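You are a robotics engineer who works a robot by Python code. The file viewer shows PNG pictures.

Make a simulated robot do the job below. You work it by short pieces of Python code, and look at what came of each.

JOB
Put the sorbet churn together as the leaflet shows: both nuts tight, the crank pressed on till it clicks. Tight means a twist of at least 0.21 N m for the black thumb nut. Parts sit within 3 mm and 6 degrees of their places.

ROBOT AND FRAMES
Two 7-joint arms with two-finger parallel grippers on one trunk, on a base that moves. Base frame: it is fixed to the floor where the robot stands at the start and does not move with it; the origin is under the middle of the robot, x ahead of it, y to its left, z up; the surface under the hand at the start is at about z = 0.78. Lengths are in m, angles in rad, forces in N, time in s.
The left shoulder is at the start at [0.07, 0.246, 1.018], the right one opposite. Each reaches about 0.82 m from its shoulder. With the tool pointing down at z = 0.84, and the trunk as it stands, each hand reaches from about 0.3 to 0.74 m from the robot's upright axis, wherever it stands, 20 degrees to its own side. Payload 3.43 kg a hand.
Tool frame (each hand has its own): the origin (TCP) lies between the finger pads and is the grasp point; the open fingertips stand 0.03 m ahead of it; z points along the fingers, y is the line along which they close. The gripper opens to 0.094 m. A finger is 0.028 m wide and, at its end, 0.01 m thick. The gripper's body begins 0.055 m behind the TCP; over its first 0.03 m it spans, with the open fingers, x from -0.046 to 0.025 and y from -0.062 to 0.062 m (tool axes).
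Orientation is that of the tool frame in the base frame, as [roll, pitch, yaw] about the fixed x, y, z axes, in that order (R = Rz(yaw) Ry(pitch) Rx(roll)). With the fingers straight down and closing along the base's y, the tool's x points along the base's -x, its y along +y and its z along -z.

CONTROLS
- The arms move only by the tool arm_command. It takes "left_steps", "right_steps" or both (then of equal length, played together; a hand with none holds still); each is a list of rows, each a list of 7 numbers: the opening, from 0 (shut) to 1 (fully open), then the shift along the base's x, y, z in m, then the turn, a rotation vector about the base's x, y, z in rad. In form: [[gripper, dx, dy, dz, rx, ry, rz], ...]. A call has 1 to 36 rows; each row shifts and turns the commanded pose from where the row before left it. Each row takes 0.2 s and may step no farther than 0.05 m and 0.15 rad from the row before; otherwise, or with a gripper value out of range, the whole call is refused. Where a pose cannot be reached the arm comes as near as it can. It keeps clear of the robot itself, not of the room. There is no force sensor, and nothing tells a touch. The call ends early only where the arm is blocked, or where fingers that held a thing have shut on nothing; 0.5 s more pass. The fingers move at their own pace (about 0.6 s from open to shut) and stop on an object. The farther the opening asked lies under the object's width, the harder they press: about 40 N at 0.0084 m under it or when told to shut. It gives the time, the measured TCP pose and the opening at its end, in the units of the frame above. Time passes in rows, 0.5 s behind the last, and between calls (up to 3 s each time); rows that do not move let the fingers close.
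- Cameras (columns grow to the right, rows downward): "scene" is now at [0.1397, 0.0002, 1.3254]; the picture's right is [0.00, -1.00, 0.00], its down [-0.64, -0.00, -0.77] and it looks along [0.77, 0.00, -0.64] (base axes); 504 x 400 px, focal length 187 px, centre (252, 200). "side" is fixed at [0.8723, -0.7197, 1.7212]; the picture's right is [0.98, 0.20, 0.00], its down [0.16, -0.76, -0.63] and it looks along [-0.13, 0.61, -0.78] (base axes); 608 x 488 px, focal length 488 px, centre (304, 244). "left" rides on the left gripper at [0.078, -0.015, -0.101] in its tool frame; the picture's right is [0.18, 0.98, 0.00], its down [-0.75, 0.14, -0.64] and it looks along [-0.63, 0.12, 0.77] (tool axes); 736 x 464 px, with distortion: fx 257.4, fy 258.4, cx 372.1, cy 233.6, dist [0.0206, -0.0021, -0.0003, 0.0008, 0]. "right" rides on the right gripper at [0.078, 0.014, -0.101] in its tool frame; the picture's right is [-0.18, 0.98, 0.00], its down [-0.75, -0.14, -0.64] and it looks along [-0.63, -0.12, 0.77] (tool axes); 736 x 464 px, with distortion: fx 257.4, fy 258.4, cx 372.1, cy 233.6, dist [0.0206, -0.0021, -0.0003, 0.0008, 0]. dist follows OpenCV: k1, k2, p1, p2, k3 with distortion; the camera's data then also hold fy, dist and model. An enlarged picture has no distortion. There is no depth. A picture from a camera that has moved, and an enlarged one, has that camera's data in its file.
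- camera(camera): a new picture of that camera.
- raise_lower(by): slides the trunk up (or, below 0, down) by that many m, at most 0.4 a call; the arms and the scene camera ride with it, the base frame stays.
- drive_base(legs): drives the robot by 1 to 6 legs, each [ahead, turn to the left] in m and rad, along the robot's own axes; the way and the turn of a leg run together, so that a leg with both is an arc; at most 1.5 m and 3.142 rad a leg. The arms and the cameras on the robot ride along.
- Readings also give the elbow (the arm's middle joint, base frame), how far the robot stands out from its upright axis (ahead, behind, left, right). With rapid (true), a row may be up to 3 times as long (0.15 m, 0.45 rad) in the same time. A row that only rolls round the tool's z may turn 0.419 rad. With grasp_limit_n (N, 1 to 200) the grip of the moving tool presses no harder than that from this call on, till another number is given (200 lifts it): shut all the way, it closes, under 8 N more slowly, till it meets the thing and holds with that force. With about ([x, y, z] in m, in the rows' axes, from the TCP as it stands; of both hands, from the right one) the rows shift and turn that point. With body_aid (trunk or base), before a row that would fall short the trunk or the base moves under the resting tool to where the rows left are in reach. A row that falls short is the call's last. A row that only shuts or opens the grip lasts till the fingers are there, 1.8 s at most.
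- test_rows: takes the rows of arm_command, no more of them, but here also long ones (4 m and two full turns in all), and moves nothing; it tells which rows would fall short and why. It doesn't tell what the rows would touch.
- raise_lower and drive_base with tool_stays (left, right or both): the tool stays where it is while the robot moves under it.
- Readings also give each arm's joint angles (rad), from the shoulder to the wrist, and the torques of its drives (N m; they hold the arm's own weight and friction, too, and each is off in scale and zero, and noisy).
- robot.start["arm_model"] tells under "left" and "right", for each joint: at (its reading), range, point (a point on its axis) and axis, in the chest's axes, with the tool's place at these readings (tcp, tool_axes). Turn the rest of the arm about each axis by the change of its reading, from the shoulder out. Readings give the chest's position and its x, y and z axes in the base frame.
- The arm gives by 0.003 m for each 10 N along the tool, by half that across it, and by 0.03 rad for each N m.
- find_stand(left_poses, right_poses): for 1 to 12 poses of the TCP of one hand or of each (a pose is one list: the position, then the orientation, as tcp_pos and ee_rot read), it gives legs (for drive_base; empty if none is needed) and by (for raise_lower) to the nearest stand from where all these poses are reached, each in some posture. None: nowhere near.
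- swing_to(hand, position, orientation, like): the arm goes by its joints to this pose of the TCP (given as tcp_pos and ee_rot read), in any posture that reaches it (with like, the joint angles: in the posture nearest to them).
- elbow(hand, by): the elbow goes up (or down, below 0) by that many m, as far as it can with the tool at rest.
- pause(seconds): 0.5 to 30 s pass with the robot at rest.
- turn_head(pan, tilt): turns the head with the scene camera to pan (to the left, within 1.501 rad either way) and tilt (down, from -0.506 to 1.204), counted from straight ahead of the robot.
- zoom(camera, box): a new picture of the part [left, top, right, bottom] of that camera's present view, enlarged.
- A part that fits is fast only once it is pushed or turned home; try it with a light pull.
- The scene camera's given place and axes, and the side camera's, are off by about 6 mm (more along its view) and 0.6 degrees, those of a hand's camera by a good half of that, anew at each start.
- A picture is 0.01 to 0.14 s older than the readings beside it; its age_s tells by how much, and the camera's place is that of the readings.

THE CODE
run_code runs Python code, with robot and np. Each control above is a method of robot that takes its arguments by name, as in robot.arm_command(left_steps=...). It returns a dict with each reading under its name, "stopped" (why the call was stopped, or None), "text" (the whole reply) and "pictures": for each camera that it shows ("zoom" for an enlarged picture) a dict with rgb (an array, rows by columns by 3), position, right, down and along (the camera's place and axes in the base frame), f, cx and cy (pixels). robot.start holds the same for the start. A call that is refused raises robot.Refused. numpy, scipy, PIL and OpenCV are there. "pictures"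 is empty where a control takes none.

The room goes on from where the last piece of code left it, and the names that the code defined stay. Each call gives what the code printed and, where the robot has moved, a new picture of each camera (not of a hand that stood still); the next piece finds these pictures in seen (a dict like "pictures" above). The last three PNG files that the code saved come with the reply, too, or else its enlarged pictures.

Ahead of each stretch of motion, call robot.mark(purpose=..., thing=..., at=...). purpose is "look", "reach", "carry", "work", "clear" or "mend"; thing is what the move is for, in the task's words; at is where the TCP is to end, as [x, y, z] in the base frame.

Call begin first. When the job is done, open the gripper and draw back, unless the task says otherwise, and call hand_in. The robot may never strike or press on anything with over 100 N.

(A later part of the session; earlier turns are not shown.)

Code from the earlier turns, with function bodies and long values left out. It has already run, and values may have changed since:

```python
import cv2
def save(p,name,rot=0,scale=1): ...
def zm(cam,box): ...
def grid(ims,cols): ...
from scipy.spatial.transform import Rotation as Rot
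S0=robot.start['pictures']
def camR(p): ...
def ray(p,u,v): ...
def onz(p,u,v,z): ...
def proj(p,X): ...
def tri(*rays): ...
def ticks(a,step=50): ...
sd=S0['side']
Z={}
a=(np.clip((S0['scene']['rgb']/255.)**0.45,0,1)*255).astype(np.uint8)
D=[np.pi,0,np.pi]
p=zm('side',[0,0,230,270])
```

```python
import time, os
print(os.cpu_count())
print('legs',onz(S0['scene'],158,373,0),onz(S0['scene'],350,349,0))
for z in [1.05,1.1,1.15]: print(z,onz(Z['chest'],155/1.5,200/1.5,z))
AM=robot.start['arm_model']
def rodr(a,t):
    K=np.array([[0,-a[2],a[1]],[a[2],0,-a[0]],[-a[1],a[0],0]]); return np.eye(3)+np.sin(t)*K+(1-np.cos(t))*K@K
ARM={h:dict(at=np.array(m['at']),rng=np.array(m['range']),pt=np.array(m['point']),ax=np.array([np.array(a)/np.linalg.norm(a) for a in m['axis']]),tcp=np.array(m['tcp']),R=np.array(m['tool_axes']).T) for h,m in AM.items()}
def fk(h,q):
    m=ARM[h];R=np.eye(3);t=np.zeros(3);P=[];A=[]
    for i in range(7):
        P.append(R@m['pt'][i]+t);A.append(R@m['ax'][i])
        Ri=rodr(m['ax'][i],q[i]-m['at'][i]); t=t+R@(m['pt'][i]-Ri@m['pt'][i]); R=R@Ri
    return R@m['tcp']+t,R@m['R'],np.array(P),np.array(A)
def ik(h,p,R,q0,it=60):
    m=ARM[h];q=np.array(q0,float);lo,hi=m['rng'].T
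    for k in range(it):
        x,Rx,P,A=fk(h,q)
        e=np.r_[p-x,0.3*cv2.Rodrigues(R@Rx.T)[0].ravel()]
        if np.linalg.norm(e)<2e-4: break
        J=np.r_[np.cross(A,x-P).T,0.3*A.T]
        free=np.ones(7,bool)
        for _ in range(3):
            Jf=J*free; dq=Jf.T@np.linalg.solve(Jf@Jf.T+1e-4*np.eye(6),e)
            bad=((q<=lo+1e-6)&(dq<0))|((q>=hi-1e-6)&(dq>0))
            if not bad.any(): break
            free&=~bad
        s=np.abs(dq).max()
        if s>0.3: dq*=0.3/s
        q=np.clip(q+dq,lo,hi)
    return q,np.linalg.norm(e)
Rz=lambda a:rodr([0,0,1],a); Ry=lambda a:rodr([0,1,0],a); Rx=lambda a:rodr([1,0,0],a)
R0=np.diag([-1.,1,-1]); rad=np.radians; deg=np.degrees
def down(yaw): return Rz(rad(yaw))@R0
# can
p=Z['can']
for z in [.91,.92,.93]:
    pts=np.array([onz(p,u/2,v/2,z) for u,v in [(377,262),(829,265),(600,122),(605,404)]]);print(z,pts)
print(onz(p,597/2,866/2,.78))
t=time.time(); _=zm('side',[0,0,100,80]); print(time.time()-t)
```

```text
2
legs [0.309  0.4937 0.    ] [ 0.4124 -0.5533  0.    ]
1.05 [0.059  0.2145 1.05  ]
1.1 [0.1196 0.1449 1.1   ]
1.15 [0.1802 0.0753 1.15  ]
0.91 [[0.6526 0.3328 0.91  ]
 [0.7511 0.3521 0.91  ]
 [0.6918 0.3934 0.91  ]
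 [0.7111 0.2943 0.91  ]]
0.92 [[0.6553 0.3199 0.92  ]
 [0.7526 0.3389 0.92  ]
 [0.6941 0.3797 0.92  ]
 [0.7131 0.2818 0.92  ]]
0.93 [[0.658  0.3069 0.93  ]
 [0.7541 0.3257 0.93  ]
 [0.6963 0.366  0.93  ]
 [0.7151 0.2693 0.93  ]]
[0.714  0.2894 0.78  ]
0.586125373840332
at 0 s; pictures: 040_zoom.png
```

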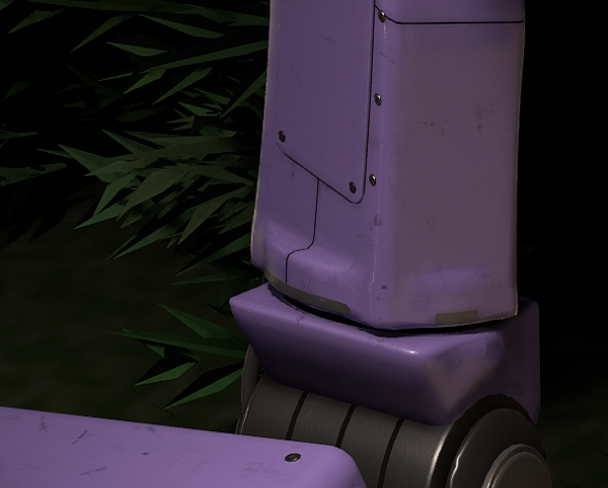

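```python
ST=[robot.start]   # states
CUR={k:v for k,v in S0.items()}
PICS={}
SIZE=dict(scene=(504,400),side=(608,488),left=(736,464),right=(736,464))
def refresh(cams=('scene','left','right','side')):
    for c in cams: CUR[c]=robot.camera(camera=c)['pictures'][c]
def look(cam,X,name=None,mag=6):
    W,H=SIZE[cam]; u,v=proj(CUR[cam],np.array(X,float))[0]
    w,h=W/mag,H/mag
    l=int(round(np.clip(u-w/2,0,W-w))); t=int(round(np.clip(v-h/2,0,H-h)))
    p=zm(cam,[l,t,min(W,int(l+w+.5)),min(H,int(t+h+.5))]); p['cam']=cam; p['st']=len(ST)-1
    if name: PICS[(len(ST)-1,cam,name)]=p
    return p
def cropat(p,X,n=240,s=1):
    u,v=proj(p,np.array(X,float))[0]; H,W=p['rgb'].shape[:2]
    l=int(np.clip(u-n/2,0,W-n))//10*10; t=int(np.clip(v-n/2,0,H-n))//10*10
    a=p['rgb'][t:t+n,l:l+n].copy()
    if s!=1: a=cv2.resize(a,None,fx=s,fy=s,interpolation=cv2.INTER_CUBIC)
    return a,(l,t)
LM=dict(studL=[.680,.102,.991],studR=[.700,-.106,.991],nut1=[.4933,.246,.80],nut2=[.601,.227,.80],lid=[.507,-.42,.81],dtop=[.533,.36,.80],dbot=[.335,.342,.80],tabR=[.356,-.607,.78],leafBR=[.368,-.302,.78],leafTL=[.4847,.1245,1.046],bush=[.934,-.084,.80],crank=[.875,.02,.81],brM=[.804,-.319,.79],brF=[.78,-.215,.79],brN=[.826,-.42,.79])
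for cam,names in dict(scene=['studL','studR','nut1','nut2','dtop','dbot','tabR','leafBR'],left=['studR','nut1','nut2','dtop','dbot'],right=['studL','tabR','leafBR','lid'],side=list(LM)).items():
    for n in names: look(cam,LM[n],n)
# fingers
for h in ['left','right']:
    T=np.array(robot.start[h+'_tcp_pos'])
    for s in (1,-1): look(h,T+[0,s*.05,-.02],'f%d'%s,mag=4)
save(grid([ticks(PICS[(0,h,'f%d'%s)]) for h in ['left','right'] for s in (-1,1)],2),'a.png')
save(grid([ticks(PICS[(0,c,n)]) for c in ['left','side','scene'] for n in ['dtop','dbot']],2),'b.png')
ims=[]
for c in ['side','scene']:
    for h in ['left','right']:
        T=np.array(robot.start[h+'_tcp_pos']); ims.append(ticks(look(c,T+[0,0,0.02],'hand'+h,mag=4)))
save(grid(ims,2),'c.png')
```

```text
at 0 s; pictures: a.png, b.png, c.png
```

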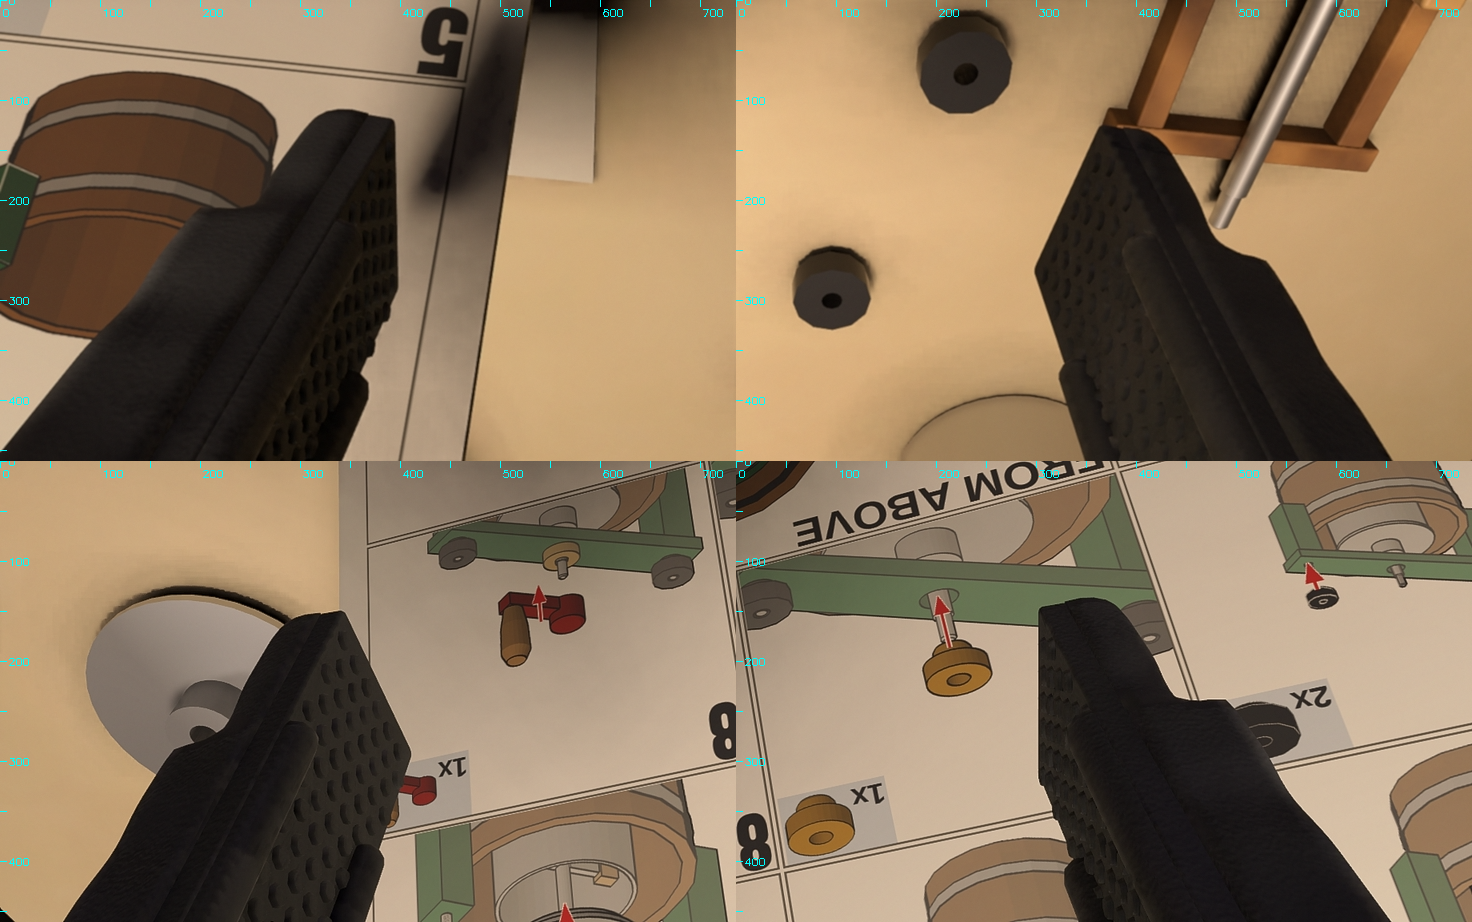

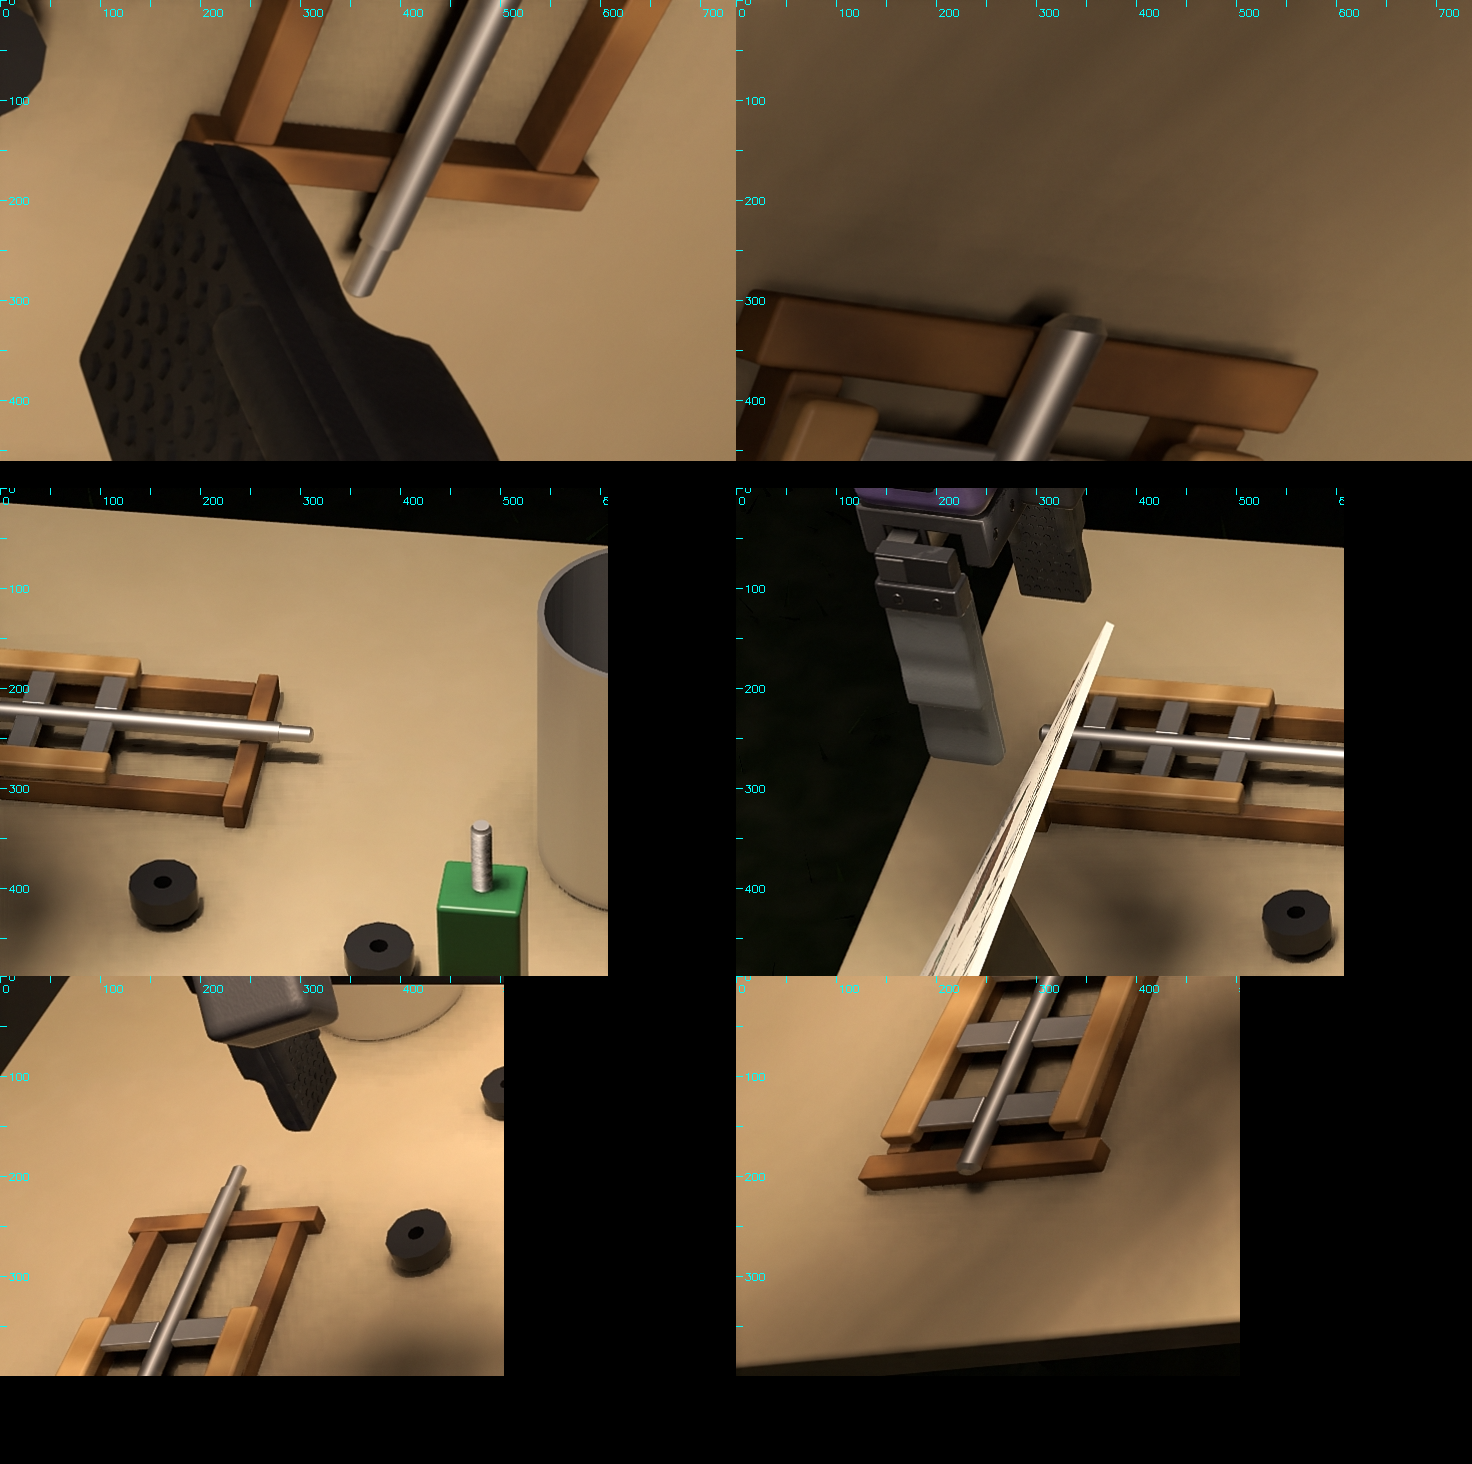

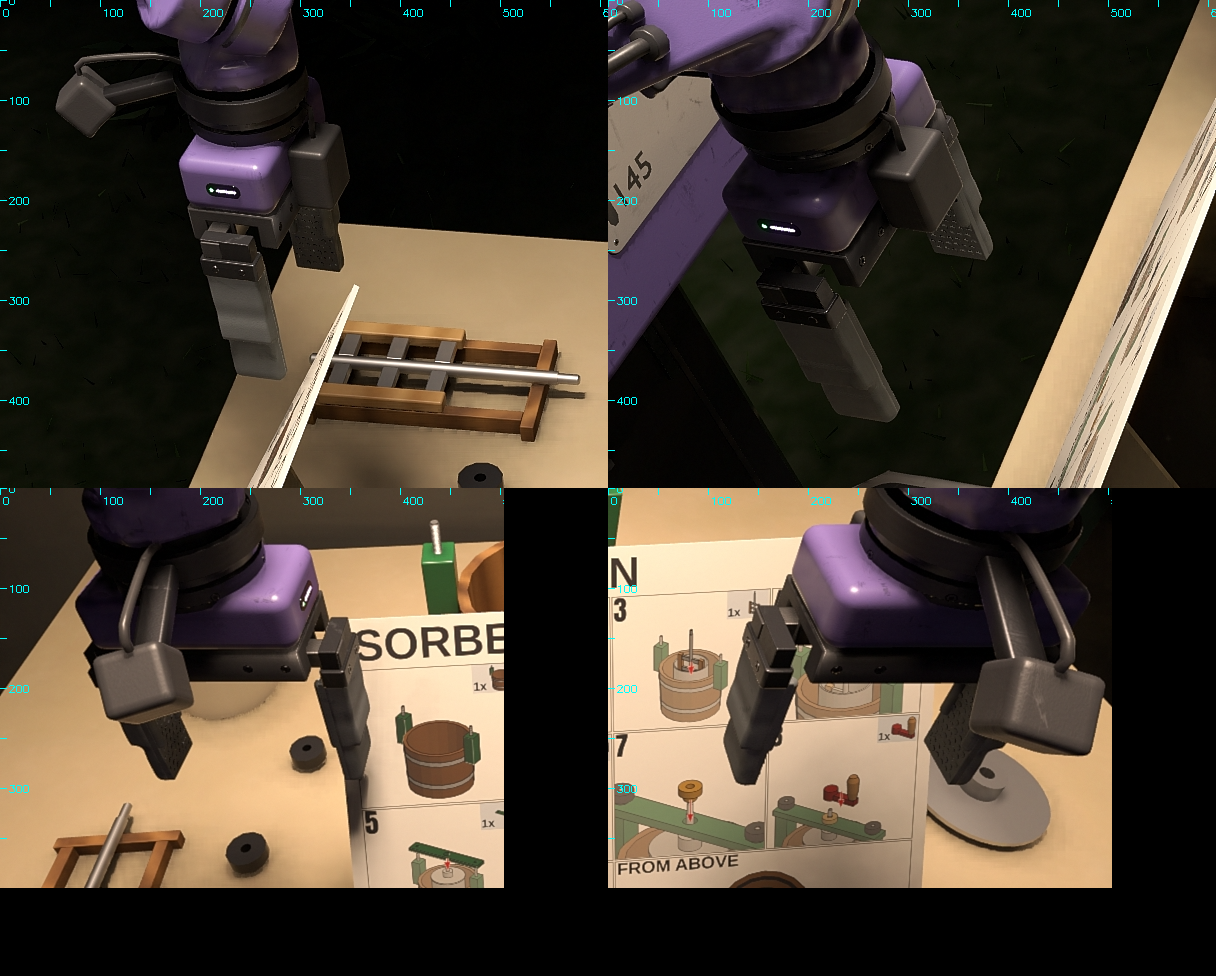

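```python
def tilt(yaw,t): return Rz(rad(yaw))@Ry(-rad(t))@R0   # t>0: fingers point forward (away from camera side)
poses=dict(left=[('can',[.668,.30,.91],down(-45)),('canUp',[.66,.2,1.13],down(-45)),('canIn',[.655,-.035,.92],down(-45)),('dash',[.49,.355,.81],tilt(5,-55)),('dashUp',[.69,0,1.14],tilt(5,35)),('dashIn',[.69,0,.96],tilt(5,35)),('nut2',[.6,.227,.815],down(0)),('sR',[.70,-.106,1.01],down(0)),('nut1',[.493,.246,.815],down(0)),('sL',[.68,.102,1.01],down(0)),('crank',[.885,.042,.815],down(60)),('crankOn',[.69,0,1.03],down(60))],
 right=[('lid',[.507,-.417,.825],down(0)),('lidOn',[.69,0,.97],down(0)),('bridge',[.804,-.30,.812],down(90)),('brOn',[.69,0,1.0],down(90)),('bush',[.925,-.088,.815],tilt(20,25)),('bushOn',[.68,0,1.01],tilt(20,25))])
for bx in [.24,.26,.28]:
  for up in [.16,.2]:
    print('--',bx,up)
    for h in poses:
        q=ARM[h]['at'].copy(); p0=ARM[h]['tcp']; Rp=ARM[h]['R']; out=[]
        for n,p,R in poses[h]:
            pl=np.array(p)-[bx,0,1.0187+up]; rv=cv2.Rodrigues(R@Rp.T)[0].ravel()
            for s in np.linspace(0,1,12)[1:]:
                q,e=ik(h,p0+(pl-p0)*s,cv2.Rodrigues(rv*s)[0]@Rp,q)
            p0,Rp=pl,R
            out.append('%s e%.3f q4 %.2f'%(n,e,q[3]))
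            if bx==.26 and up==.2: print(n,q,fk(h,q)[2][3]+[bx,0,1.0187+up])
        print(h,' | '.join(out))
```

```text
-- 0.24 0.16
left can e0.000 q4 2.07 | canUp e0.000 q4 2.03 | canIn e0.000 q4 1.73 | dash e0.000 q4 1.78 | dashUp e0.000 q4 1.99 | dashIn e0.000 q4 2.04 | nut2 e0.000 q4 2.20 | sR e0.103 q4 1.69 | nut1 e0.000 q4 2.51 | sL e0.015 q4 2.01 | crank e0.154 q4 1.47 | crankOn e0.000 q4 1.71
right lid e0.000 q4 2.31 | lidOn e0.000 q4 1.72 | bridge e0.000 q4 1.34 | brOn e0.000 q4 1.72 | bush e0.000 q4 0.91 | bushOn e0.000 q4 2.09
-- 0.24 0.2
left can e0.000 q4 2.03 | canUp e0.000 q4 2.09 | canIn e0.000 q4 1.70 | dash e0.000 q4 1.66 | dashUp e0.000 q4 2.03 | dashIn e0.000 q4 2.01 | nut2 e0.000 q4 2.11 | sR e0.105 q4 1.67 | nut1 e0.000 q4 2.41 | sL e0.010 q4 1.99 | crank e0.150 q4 1.39 | crankOn e0.000 q4 1.72
right lid e0.000 q4 2.23 | lidOn e0.000 q4 1.70 | bridge e0.000 q4 1.25 | brOn e0.000 q4 1.72 | bush e0.000 q4 0.76 | bushOn e0.000 q4 2.08
-- 0.26 0.16
left can e0.000 q4 2.15 | canUp e0.000 q4 2.11 | canIn e0.000 q4 1.80 | dash e0.000 q4 1.84 | dashUp e0.000 q4 2.05 | dashIn e0.000 q4 2.10 | nut2 e0.000 q4 2.26 | sR e0.102 q4 1.73 | nut1 e0.013 q4 2.51 | sL e0.011 q4 2.07 | crank e0.145 q4 1.53 | crankOn e0.000 q4 1.79
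right lid e0.000 q4 2.36 | lidOn e0.000 q4 1.80 | bridge e0.000 q4 1.44 | brOn e0.000 q4 1.80 | bush e0.000 q4 1.06 | bushOn e0.000 q4 2.15
-- 0.26 0.2
can [ 2.3979  0.6682  0.1374  2.1065 -1.0574 -0.7121  0.1885] [0.507  0.4226 1.368 ]
canUp [ 2.8883  0.5639  0.4323  2.1612 -0.3496 -1.2811  0.3032] [0.4189 0.3906 1.4554]
canIn [ 2.2249 -0.2438  0.6736  1.7654 -0.524  -0.7226  0.621 ] [0.5634 0.1585 1.3687]
dash [ 1.8043  0.5075  0.0233  1.7273 -0.1253 -1.2491  0.4663] [0.5832 0.3865 1.2486]
dashUp [ 2.962  -0.118   0.7984  2.0885 -0.7428 -0.7493  1.7919] [0.4011 0.1912 1.4956]
dashIn [ 2.5197 -0.4014  0.6734  2.0629 -1.5671 -0.6459  2.6185] [0.4998 0.1162 1.4161]
nut2 [ 2.1007  0.0347  0.0738  2.174  -2.2614 -0.125   2.3341] [0.5946 0.2542 1.3396]
sR [ 2.5781 -0.4014  0.4349  1.7128 -2.8623  0.8368  3.002 ] [0.4924 0.1217 1.4257]
nut1 [ 2.0351  0.1627  0.0322  2.456  -2.7711 -0.5052  2.9181] [0.5988 0.2923 1.3204]
sL [ 2.7499 -0.4014  0.2487  2.0544 -2.8623  0.738   2.96  ] [0.4571 0.1265 1.4516]
crank [ 1.875  -0.4014 -0.0093  1.4437 -1.6437  0.1772  3.002 ] [0.5932 0.1335 1.2705]
crankOn [ 2.2928  0.1067  0.8572  1.7976 -0.5424 -1.1235  2.5309] [0.5605 0.2549 1.3961]
left can e0.000 q4 2.11 | canUp e0.000 q4 2.16 | canIn e0.000 q4 1.77 | dash e0.000 q4 1.73 | dashUp e0.000 q4 2.09 | dashIn e0.000 q4 2.06 | nut2 e0.000 q4 2.17 | sR e0.105 q4 1.71 | nut1 e0.000 q4 2.46 | sL e0.006 q4 2.05 | crank e0.141 q4 1.44 | crankOn e0.000 q4 1.80
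lid [ 1.571   1.9341  0.8375  2.2712  0.7103  1.2148 -2.9912] [ 0.2476 -0.5247  1.1989]
lidOn [ 1.6865  0.3392  1.2917  1.7805  1.1685  1.5655 -2.185 ] [ 0.6115 -0.3156  1.2434]
bridge [ 1.7831 -0.259  -0.4712  1.3554  1.1153 -0.7795 -2.0135] [ 0.6125 -0.1851  1.2527]
brOn [ 2.5992 -0.4014  0.4686  1.7936  0.3121 -0.8032 -0.8368] [ 0.4875 -0.1207  1.429 ]
bush [ 1.6664 -0.3215 -0.115   0.9389  0.5827 -0.3674 -0.3508] [ 0.6073 -0.158   1.2158]
bushOn [ 2.8095 -0.3868  0.59    2.143  -0.3127 -0.1173  0.7222] [ 0.4386 -0.1217  1.4584]
right lid e0.000 q4 2.27 | lidOn e0.000 q4 1.78 | bridge e0.000 q4 1.36 | brOn e0.000 q4 1.79 | bush e0.000 q4 0.94 | bushOn e0.000 q4 2.14
-- 0.28 0.16
left can e0.000 q4 2.22 | canUp e0.000 q4 2.18 | canIn e0.000 q4 1.87 | dash e0.000 q4 1.90 | dashUp e0.000 q4 2.10 | dashIn e0.000 q4 2.15 | nut2 e0.000 q4 2.32 | sR e0.101 q4 1.78 | nut1 e0.026 q4 2.51 | sL e0.006 q4 2.13 | crank e0.137 q4 1.58 | crankOn e0.000 q4 1.86
right lid e0.000 q4 2.40 | lidOn e0.000 q4 1.87 | bridge e0.000 q4 1.54 | brOn e0.000 q4 1.87 | bush e0.000 q4 1.19 | bushOn e0.000 q4 2.21
-- 0.28 0.2
left can e0.000 q4 2.18 | canUp e0.000 q4 2.23 | canIn e0.000 q4 1.83 | dash e0.000 q4 1.79 | dashUp e0.000 q4 2.14 | dashIn e0.000 q4 2.12 | nut2 e0.000 q4 2.23 | sR e0.105 q4 1.79 | nut1 e0.000 q4 2.50 | sL e0.001 q4 2.12 | crank e0.132 q4 1.49 | crankOn e0.000 q4 1.87
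right lid e0.000 q4 2.31 | lidOn e0.000 q4 1.85 | bridge e0.000 q4 1.46 | brOn e0.000 q4 1.87 | bush e0.000 q4 1.08 | bushOn e0.000 q4 2.20
at 0 s; pictures: none, as the robot has not moved
```

```python
def rec(r,show=True):
    ST.append(r)
    if show:
        print('stopped:',r['stopped'],'t',r['clock'])
        for h in ['left','right']:
            print(h,r[h+'_tcp_pos'],deg(r[h+'_ee_rot']).round(1),'w',r[h+'_gripper_width'],'q',r[h+'_joint angles'],'tq',r[h+'_joint torques'],'el',r[h+'_elbow'])
        print('base',r['robot x, y, heading'],'chest',r['chest position'])
    return r
robot.mark(purpose='reach',thing='can',at=[0.674,0.168,1.198])
r=robot.raise_lower(by=0.18); print(r['text'])
if r['stopped'] is None and r['left_tcp_pos'][2]>1.15:
    r=robot.drive_base(legs=[[0.24,0]]); print(r['text']); rec(r,False)
refresh()
```

```text
clock: 2.8
left_tcp_pos: [0.4341, 0.1683, 1.1983]
left_ee_rot: [3.141, -0.001, -3.141]
left_gripper_width: 0.0936
left_joint angles: [2.958, 0.311, 0.44, 1.876, 0.051, -1.482, 0.958]
left_joint torques: [9.75, -1.04, 2.94, -7.41, 0.02, -0.12, -0.01]
left_elbow: [0.1484, 0.3241, 1.4681]
right_tcp_pos: [0.3819, -0.1826, 1.2114]
right_ee_rot: [-3.14, -0.002, 3.141]
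right_gripper_width: 0.0941
right_joint angles: [2.721, 0.826, 0.935, 2.039, 1.721, 1.894, -2.789]
right_joint torques: [10.15, -2.74, 7.26, -4.59, -0.02, 0.24, -0.08]
right_elbow: [0.1749, -0.4441, 1.3836]
trunk travel left (down, up): [-0.778, 0.062]
robot x, y, heading: [0.0018, 0.0009, 0.002]
stands out: [0.495, 0.272, 0.392, 0.519]
chest position: [0.0002, 0.0005, 1.1963]
chest axes: [[1.0, 0.0, -0.0003], [0.0, 1.0, 0.0001], [0.0003, -0.0001, 1.0]]
head pan, tilt: [0.003, 0.696]
clock: 5.0
left_tcp_pos: [0.679, 0.1651, 1.1983]
left_ee_rot: [3.141, -0.003, 3.136]
left_gripper_width: 0.0936
left_joint angles: [2.958, 0.311, 0.44, 1.876, 0.052, -1.484, 0.96]
left_joint torques: [9.13, -0.61, 2.93, -7.4, 0.04, -0.13, -0.04]
left_elbow: [0.3919, 0.3212, 1.4682]
right_tcp_pos: [0.6257, -0.1844, 1.2116]
right_ee_rot: [-3.139, -0.003, 3.137]
right_gripper_width: 0.0941
right_joint angles: [2.723, 0.826, 0.937, 2.035, 1.721, 1.897, -2.793]
right_joint torques: [9.54, -2.95, 7.03, -4.51, 0.02, 0.21, -0.12]
right_elbow: [0.4122, -0.4455, 1.3854]
trunk travel left (down, up): [-0.778, 0.062]
robot x, y, heading: [0.241, 0.0022, -0.005]
stands out: [0.497, 0.272, 0.392, 0.519]
chest position: [0.2422, -0.001, 1.1977]
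chest axes: [[1.0, -0.0051, -0.0018], [0.0051, 1.0, 0.0], [0.0018, 0.0, 1.0]]
head pan, tilt: [0.003, 0.696]
at 5 s; pictures: scene, right, left, side
```

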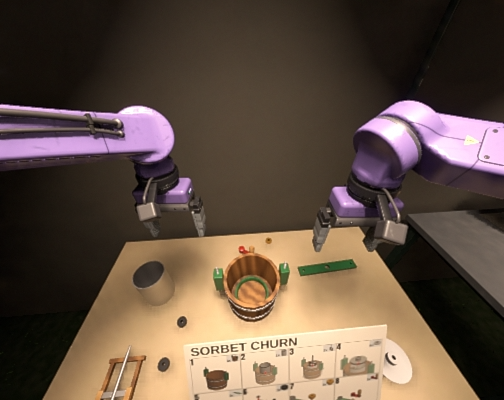

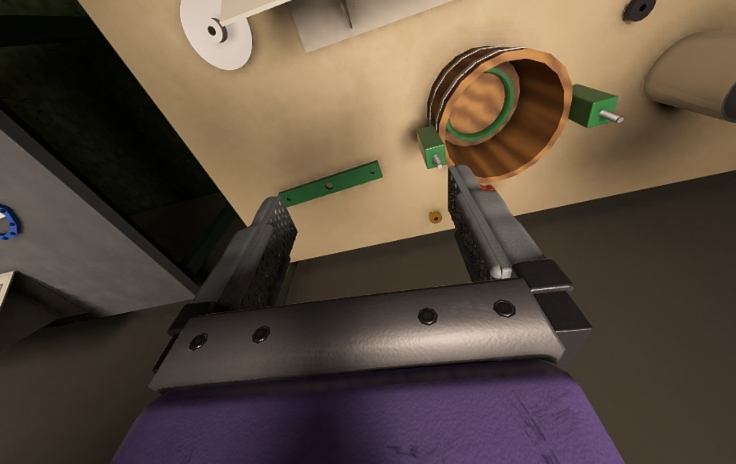

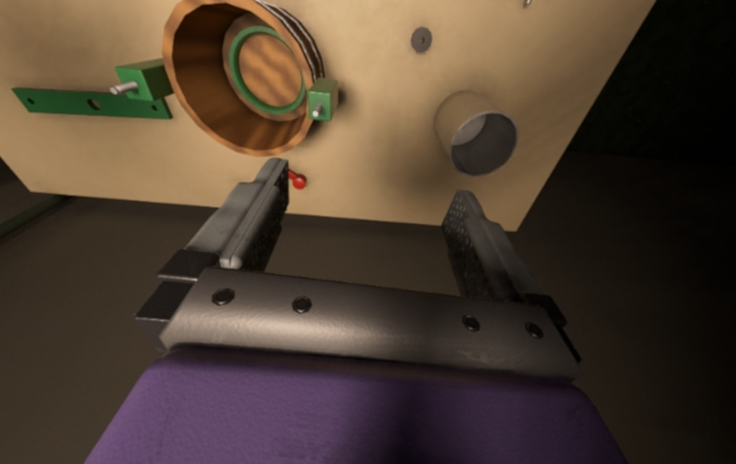

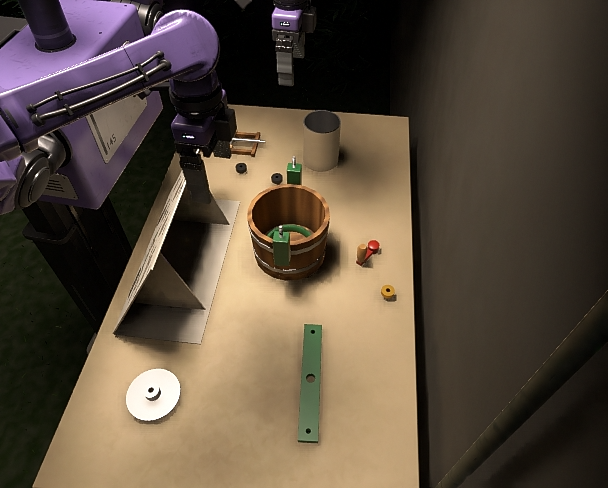

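```python
for cam,names in dict(scene=['studL','studR','nut1','nut2','dtop','lid','bush','crank','brM','brF','brN','leafTL'],left=['studR','studL','nut2','brM','brF','brN','crank'],right=['studL','studR','nut2','lid','brM','brF','brN','bush']).items():
    for n in names: look(cam,LM[n],n)
CROP={}
def sheet(keys,fn,n=100,s=3,cols=5):
    ims=[]
    for i,k in enumerate(keys):
        p=PICS[k]; a,(l,t)=cropat(cal(p),LM[k[2]],n,s); CROP[k]=(l,t,s,(i%cols)*n*s,(i//cols)*n*s)
        a=(np.clip((a/255.)**0.7,0,1)*255).astype(np.uint8)
        cv2.putText(a,'%d %s %s'%k,(3,12),0,0.45,(0,255,255),1); cv2.rectangle(a,(0,0),(n*s-1,n*s-1),(255,255,255),1); ims.append(a)
    save(grid(ims,cols),fn)
def cal(p): return p
K1=[k for k in PICS if k[2] in('studL','studR','nut1','nut2')]
K2=[k for k in PICS if k[2] in('lid','bush','brM','brF','brN') and k!=(0,'right','lid')]
K1.sort(key=lambda k:k[2]);K2.sort(key=lambda k:k[2])
sheet(K1,'a.png');sheet(K2,'b.png')
```

```text
at 5 s; pictures: a.png, b.png
```

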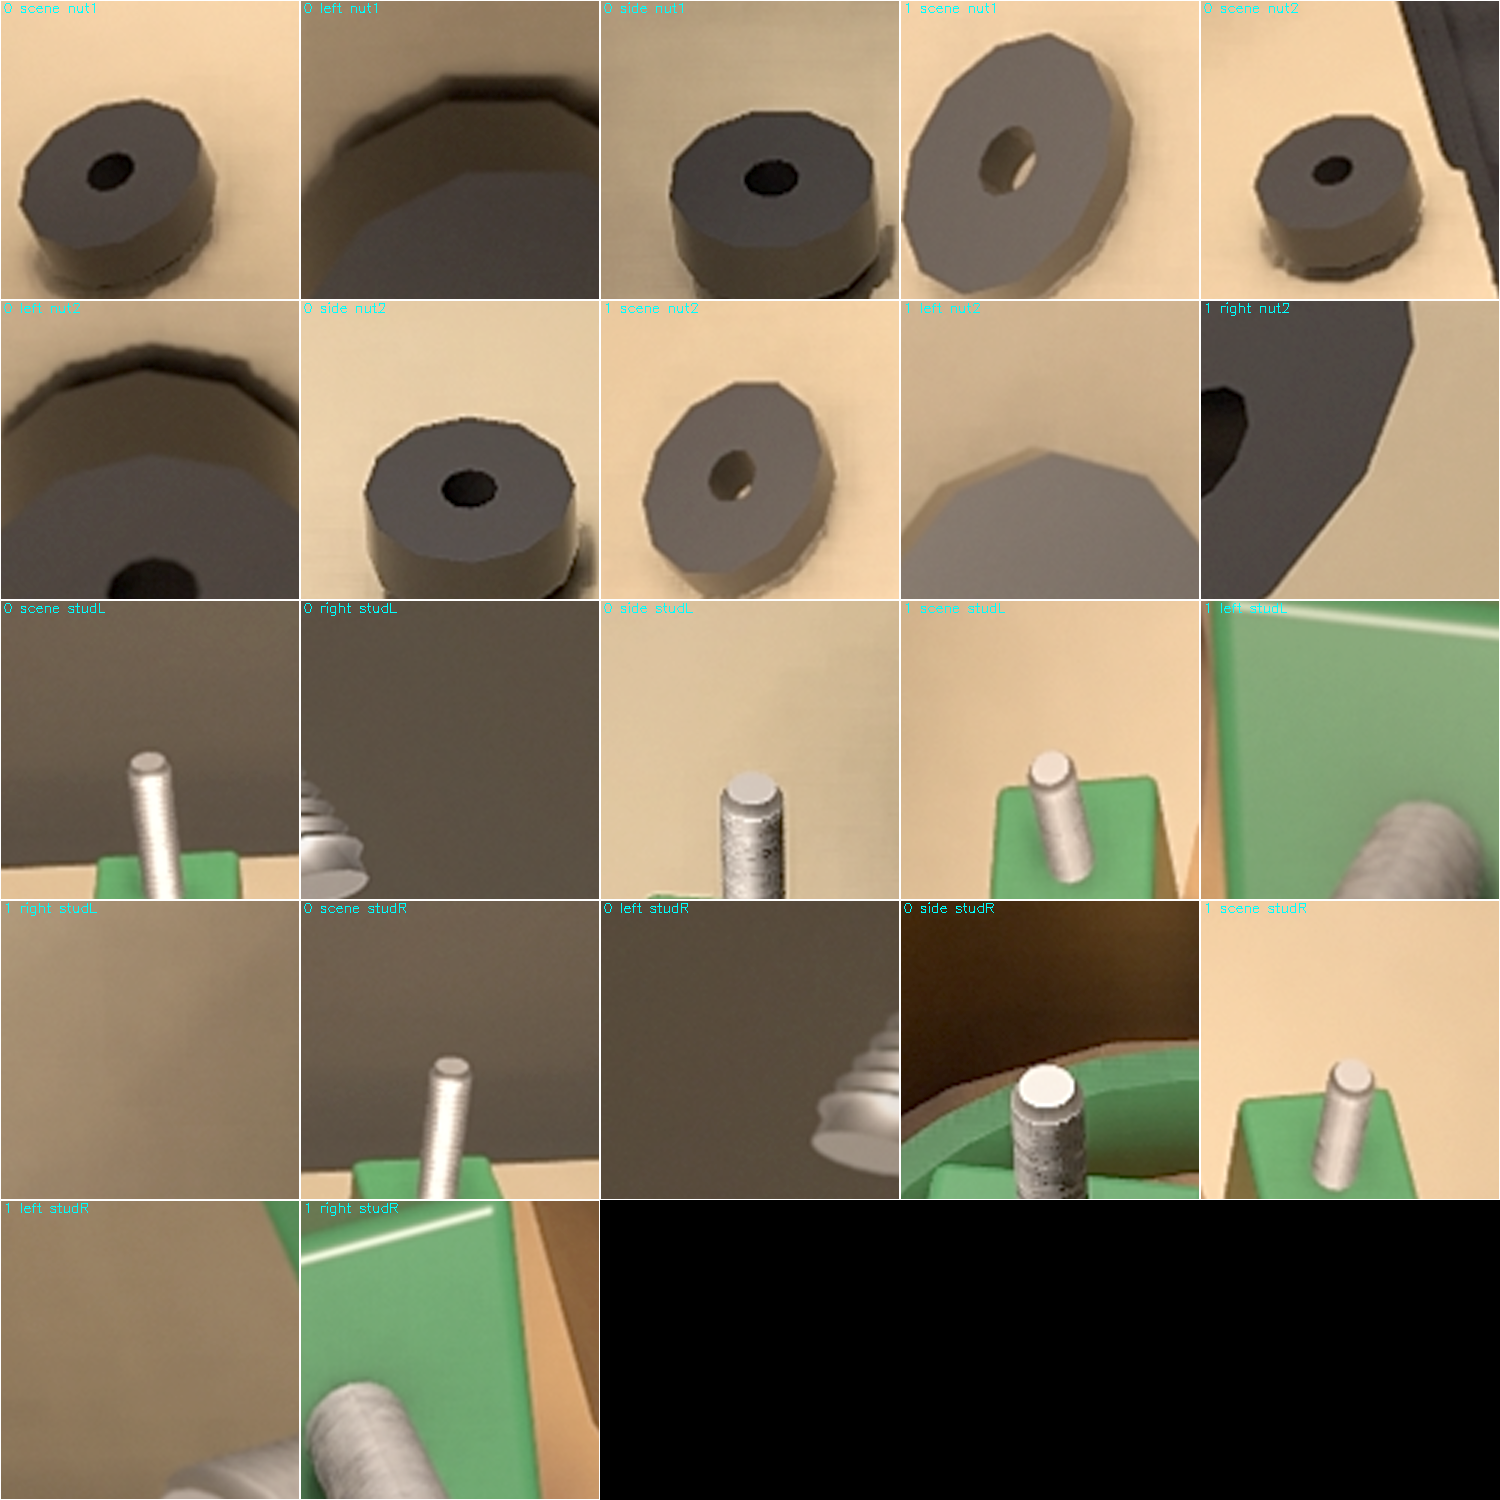

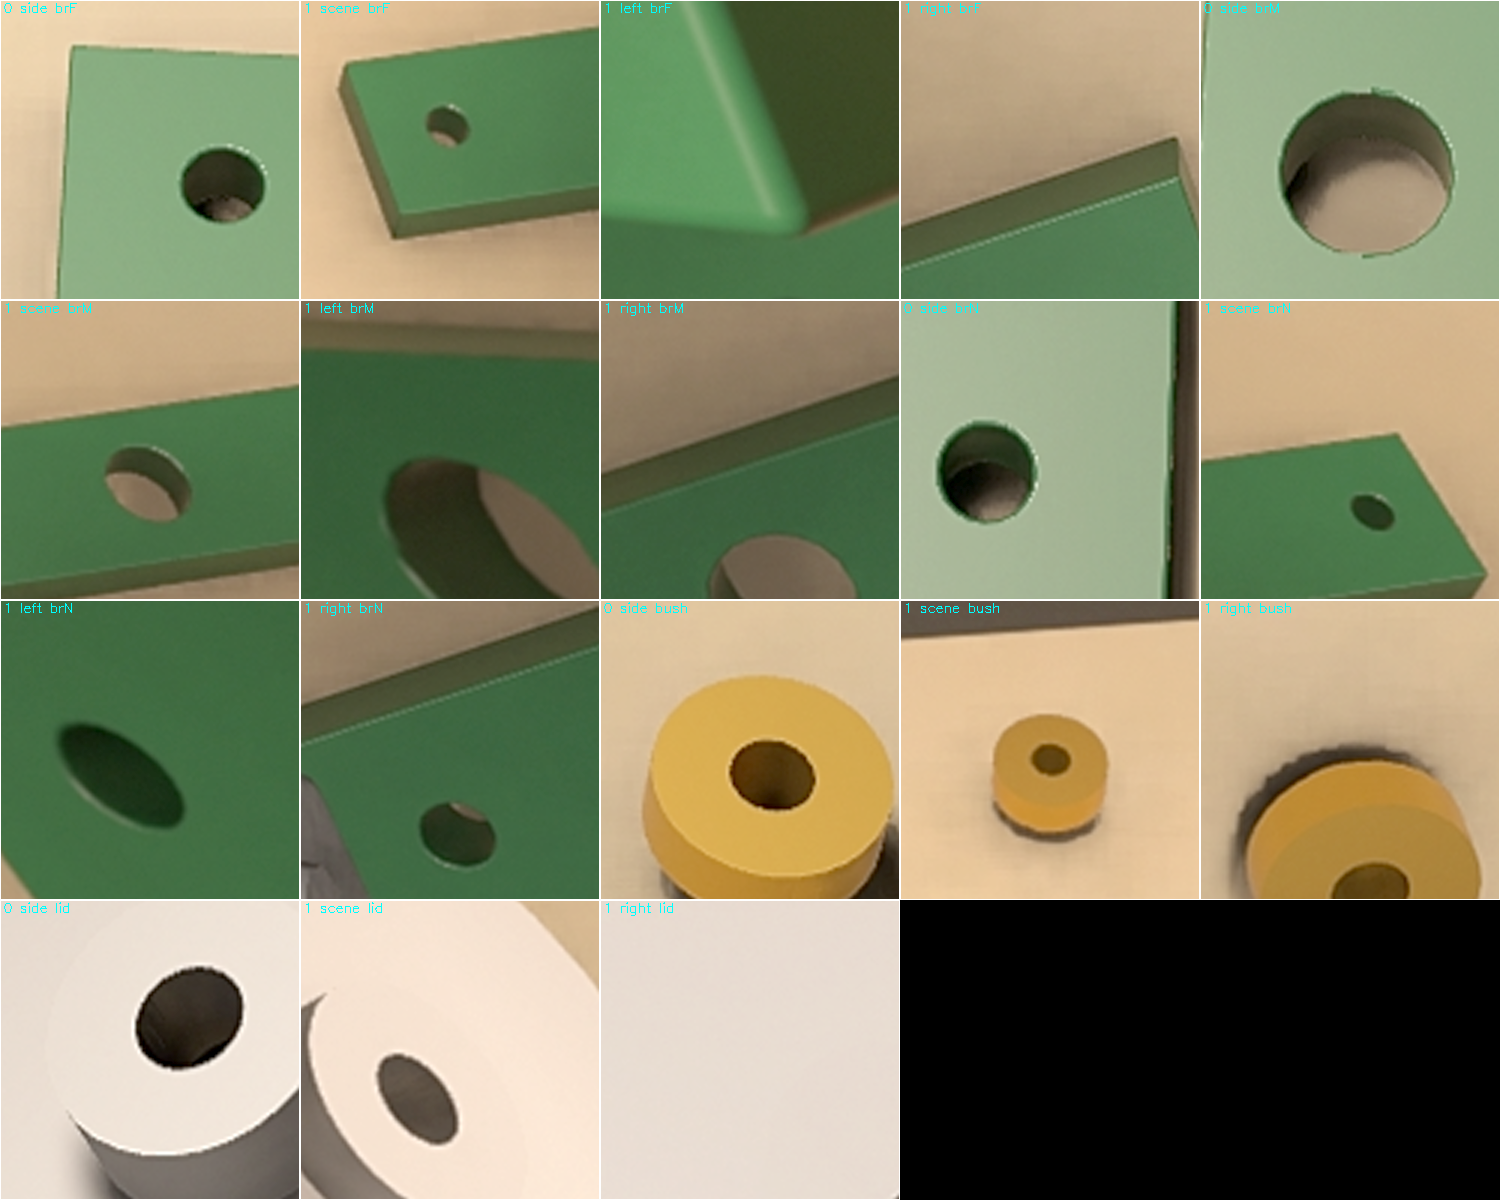

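```python
OBS={}
def click(k,x,y,lm=None):
    l,t,s,ox,oy=CROP[k]; OBS[(k,lm or k[2])]=(l+(x-ox)/s,t+(y-oy)/s)
for k,xy in {(0,'scene','nut1'):(110.5,171.5),(0,'side','nut1'):(771,177.5),(1,'scene','nut1'):(1007.5,160),(0,'scene','nut2'):(1332.5,170),(0,'side','nut2'):(469.5,488.5),(1,'scene','nut2'):(732,475.5),
 (0,'scene','studL'):(148.5,762),(0,'side','studL'):(752,788),(1,'scene','studL'):(1051.5,768),(0,'scene','studR'):(451.5,1066),(0,'side','studR'):(1047,1086),(1,'scene','studR'):(1352.5,1076),
 (0,'side','brF'):(223,185),(1,'scene','brF'):(448,126),(0,'side','brM'):(1367,174),(1,'scene','brM'):(148.5,484),(0,'side','brN'):(987,472),(1,'scene','brN'):(1373,512),(1,'left','brN'):(121,776),(1,'right','brN'):(458,835),
 (0,'side','bush'):(772.5,775),(1,'scene','bush'):(1051,759.5),(0,'side','lid'):(190,1018),(1,'scene','lid'):(418,1099)}.items(): click(k,*xy)
FING=[((0,'left','f-1'),1,-1,(394,120)),((0,'left','f-1'),-1,-1,(398,287)),((0,'left','f1'),1,1,(366,126)),((0,'left','f1'),-1,1,(299,270)),
      ((0,'right','f-1'),1,-1,(344,151)),((0,'right','f-1'),-1,-1,(411,292)),((0,'right','f1'),1,1,(303,145)),((0,'right','f1'),-1,1,(303,319))]
def pose(r,h): return np.array(r[h+'_tcp_pos'],float),Rot.from_euler('xyz',r[h+'_ee_rot']).as_matrix()
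for k in [(0,'left','nut2'),(1,'left','nut2'),(0,'right','studL'),(1,'right','studL')]:
    p=PICS[k];T,R=pose(ST[k[0]],k[1]); print(k,R.T@(p['position']-T),(R.T@camR(p)).T.ravel())
for k in [(0,'scene','nut2'),(1,'scene','nut2')]:
    p=PICS[k];print(p['position']-ST[k[0]]['chest position'],camR(p).T.ravel())
K3=[k for k in K1+K2 if (k,k[2]) not in OBS]
sheet(K3,'a.png',n=250,s=1.5,cols=4) if False else None
def sheet(keys,fn,n=100,s=3,cols=5):
    ims=[];N=int(n*s)
    for i,k in enumerate(keys):
        p=PICS[k]; a,(l,t)=cropat(cal(p),LM[k[2]],n,s); CROP[k]=(l,t,s,(i%cols)*N,(i//cols)*N)
        a=(np.clip((a/255.)**0.7,0,1)*255).astype(np.uint8)
        cv2.putText(a,'%d %s %s'%k,(3,12),0,0.45,(0,255,255),1); cv2.rectangle(a,(0,0),(N-1,N-1),(255,255,255),1); ims.append(a)
    save(grid(ims,cols),fn)
sheet(K3,'a.png',n=250,s=1.5,cols=4)
```

```text
(0, 'left', 'nut2') [ 0.077  -0.0156 -0.1003] [ 0.1858  0.9826  0.0008 -0.7531  0.1429 -0.6422 -0.631   0.1189  0.7665]
(1, 'left', 'nut2') [ 0.0793 -0.0162 -0.1   ] [ 0.1848  0.9828  0.0023 -0.7522  0.143  -0.6432 -0.6325  0.1172  0.7657]
(0, 'right', 'studL') [ 0.077   0.0146 -0.0997] [-0.1831  0.9831 -0.0002 -0.7527 -0.1403 -0.6433 -0.6324 -0.1177  0.7657]
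(1, 'right', 'studL') [ 0.0767  0.0149 -0.1013] [-0.1846  0.9828 -0.0032 -0.7525 -0.1434 -0.6428 -0.6321 -0.1162  0.7661]
[0.1398 0.0008 0.3067] [ 0.0027 -1.      0.     -0.6415 -0.0017 -0.7671  0.7671  0.0021 -0.6415]
[ 0.141  -0.0002  0.3071] [-0.0023 -1.      0.     -0.6428  0.0015 -0.7661  0.7661 -0.0018 -0.6428]
at 5 s; pictures: a.png
```

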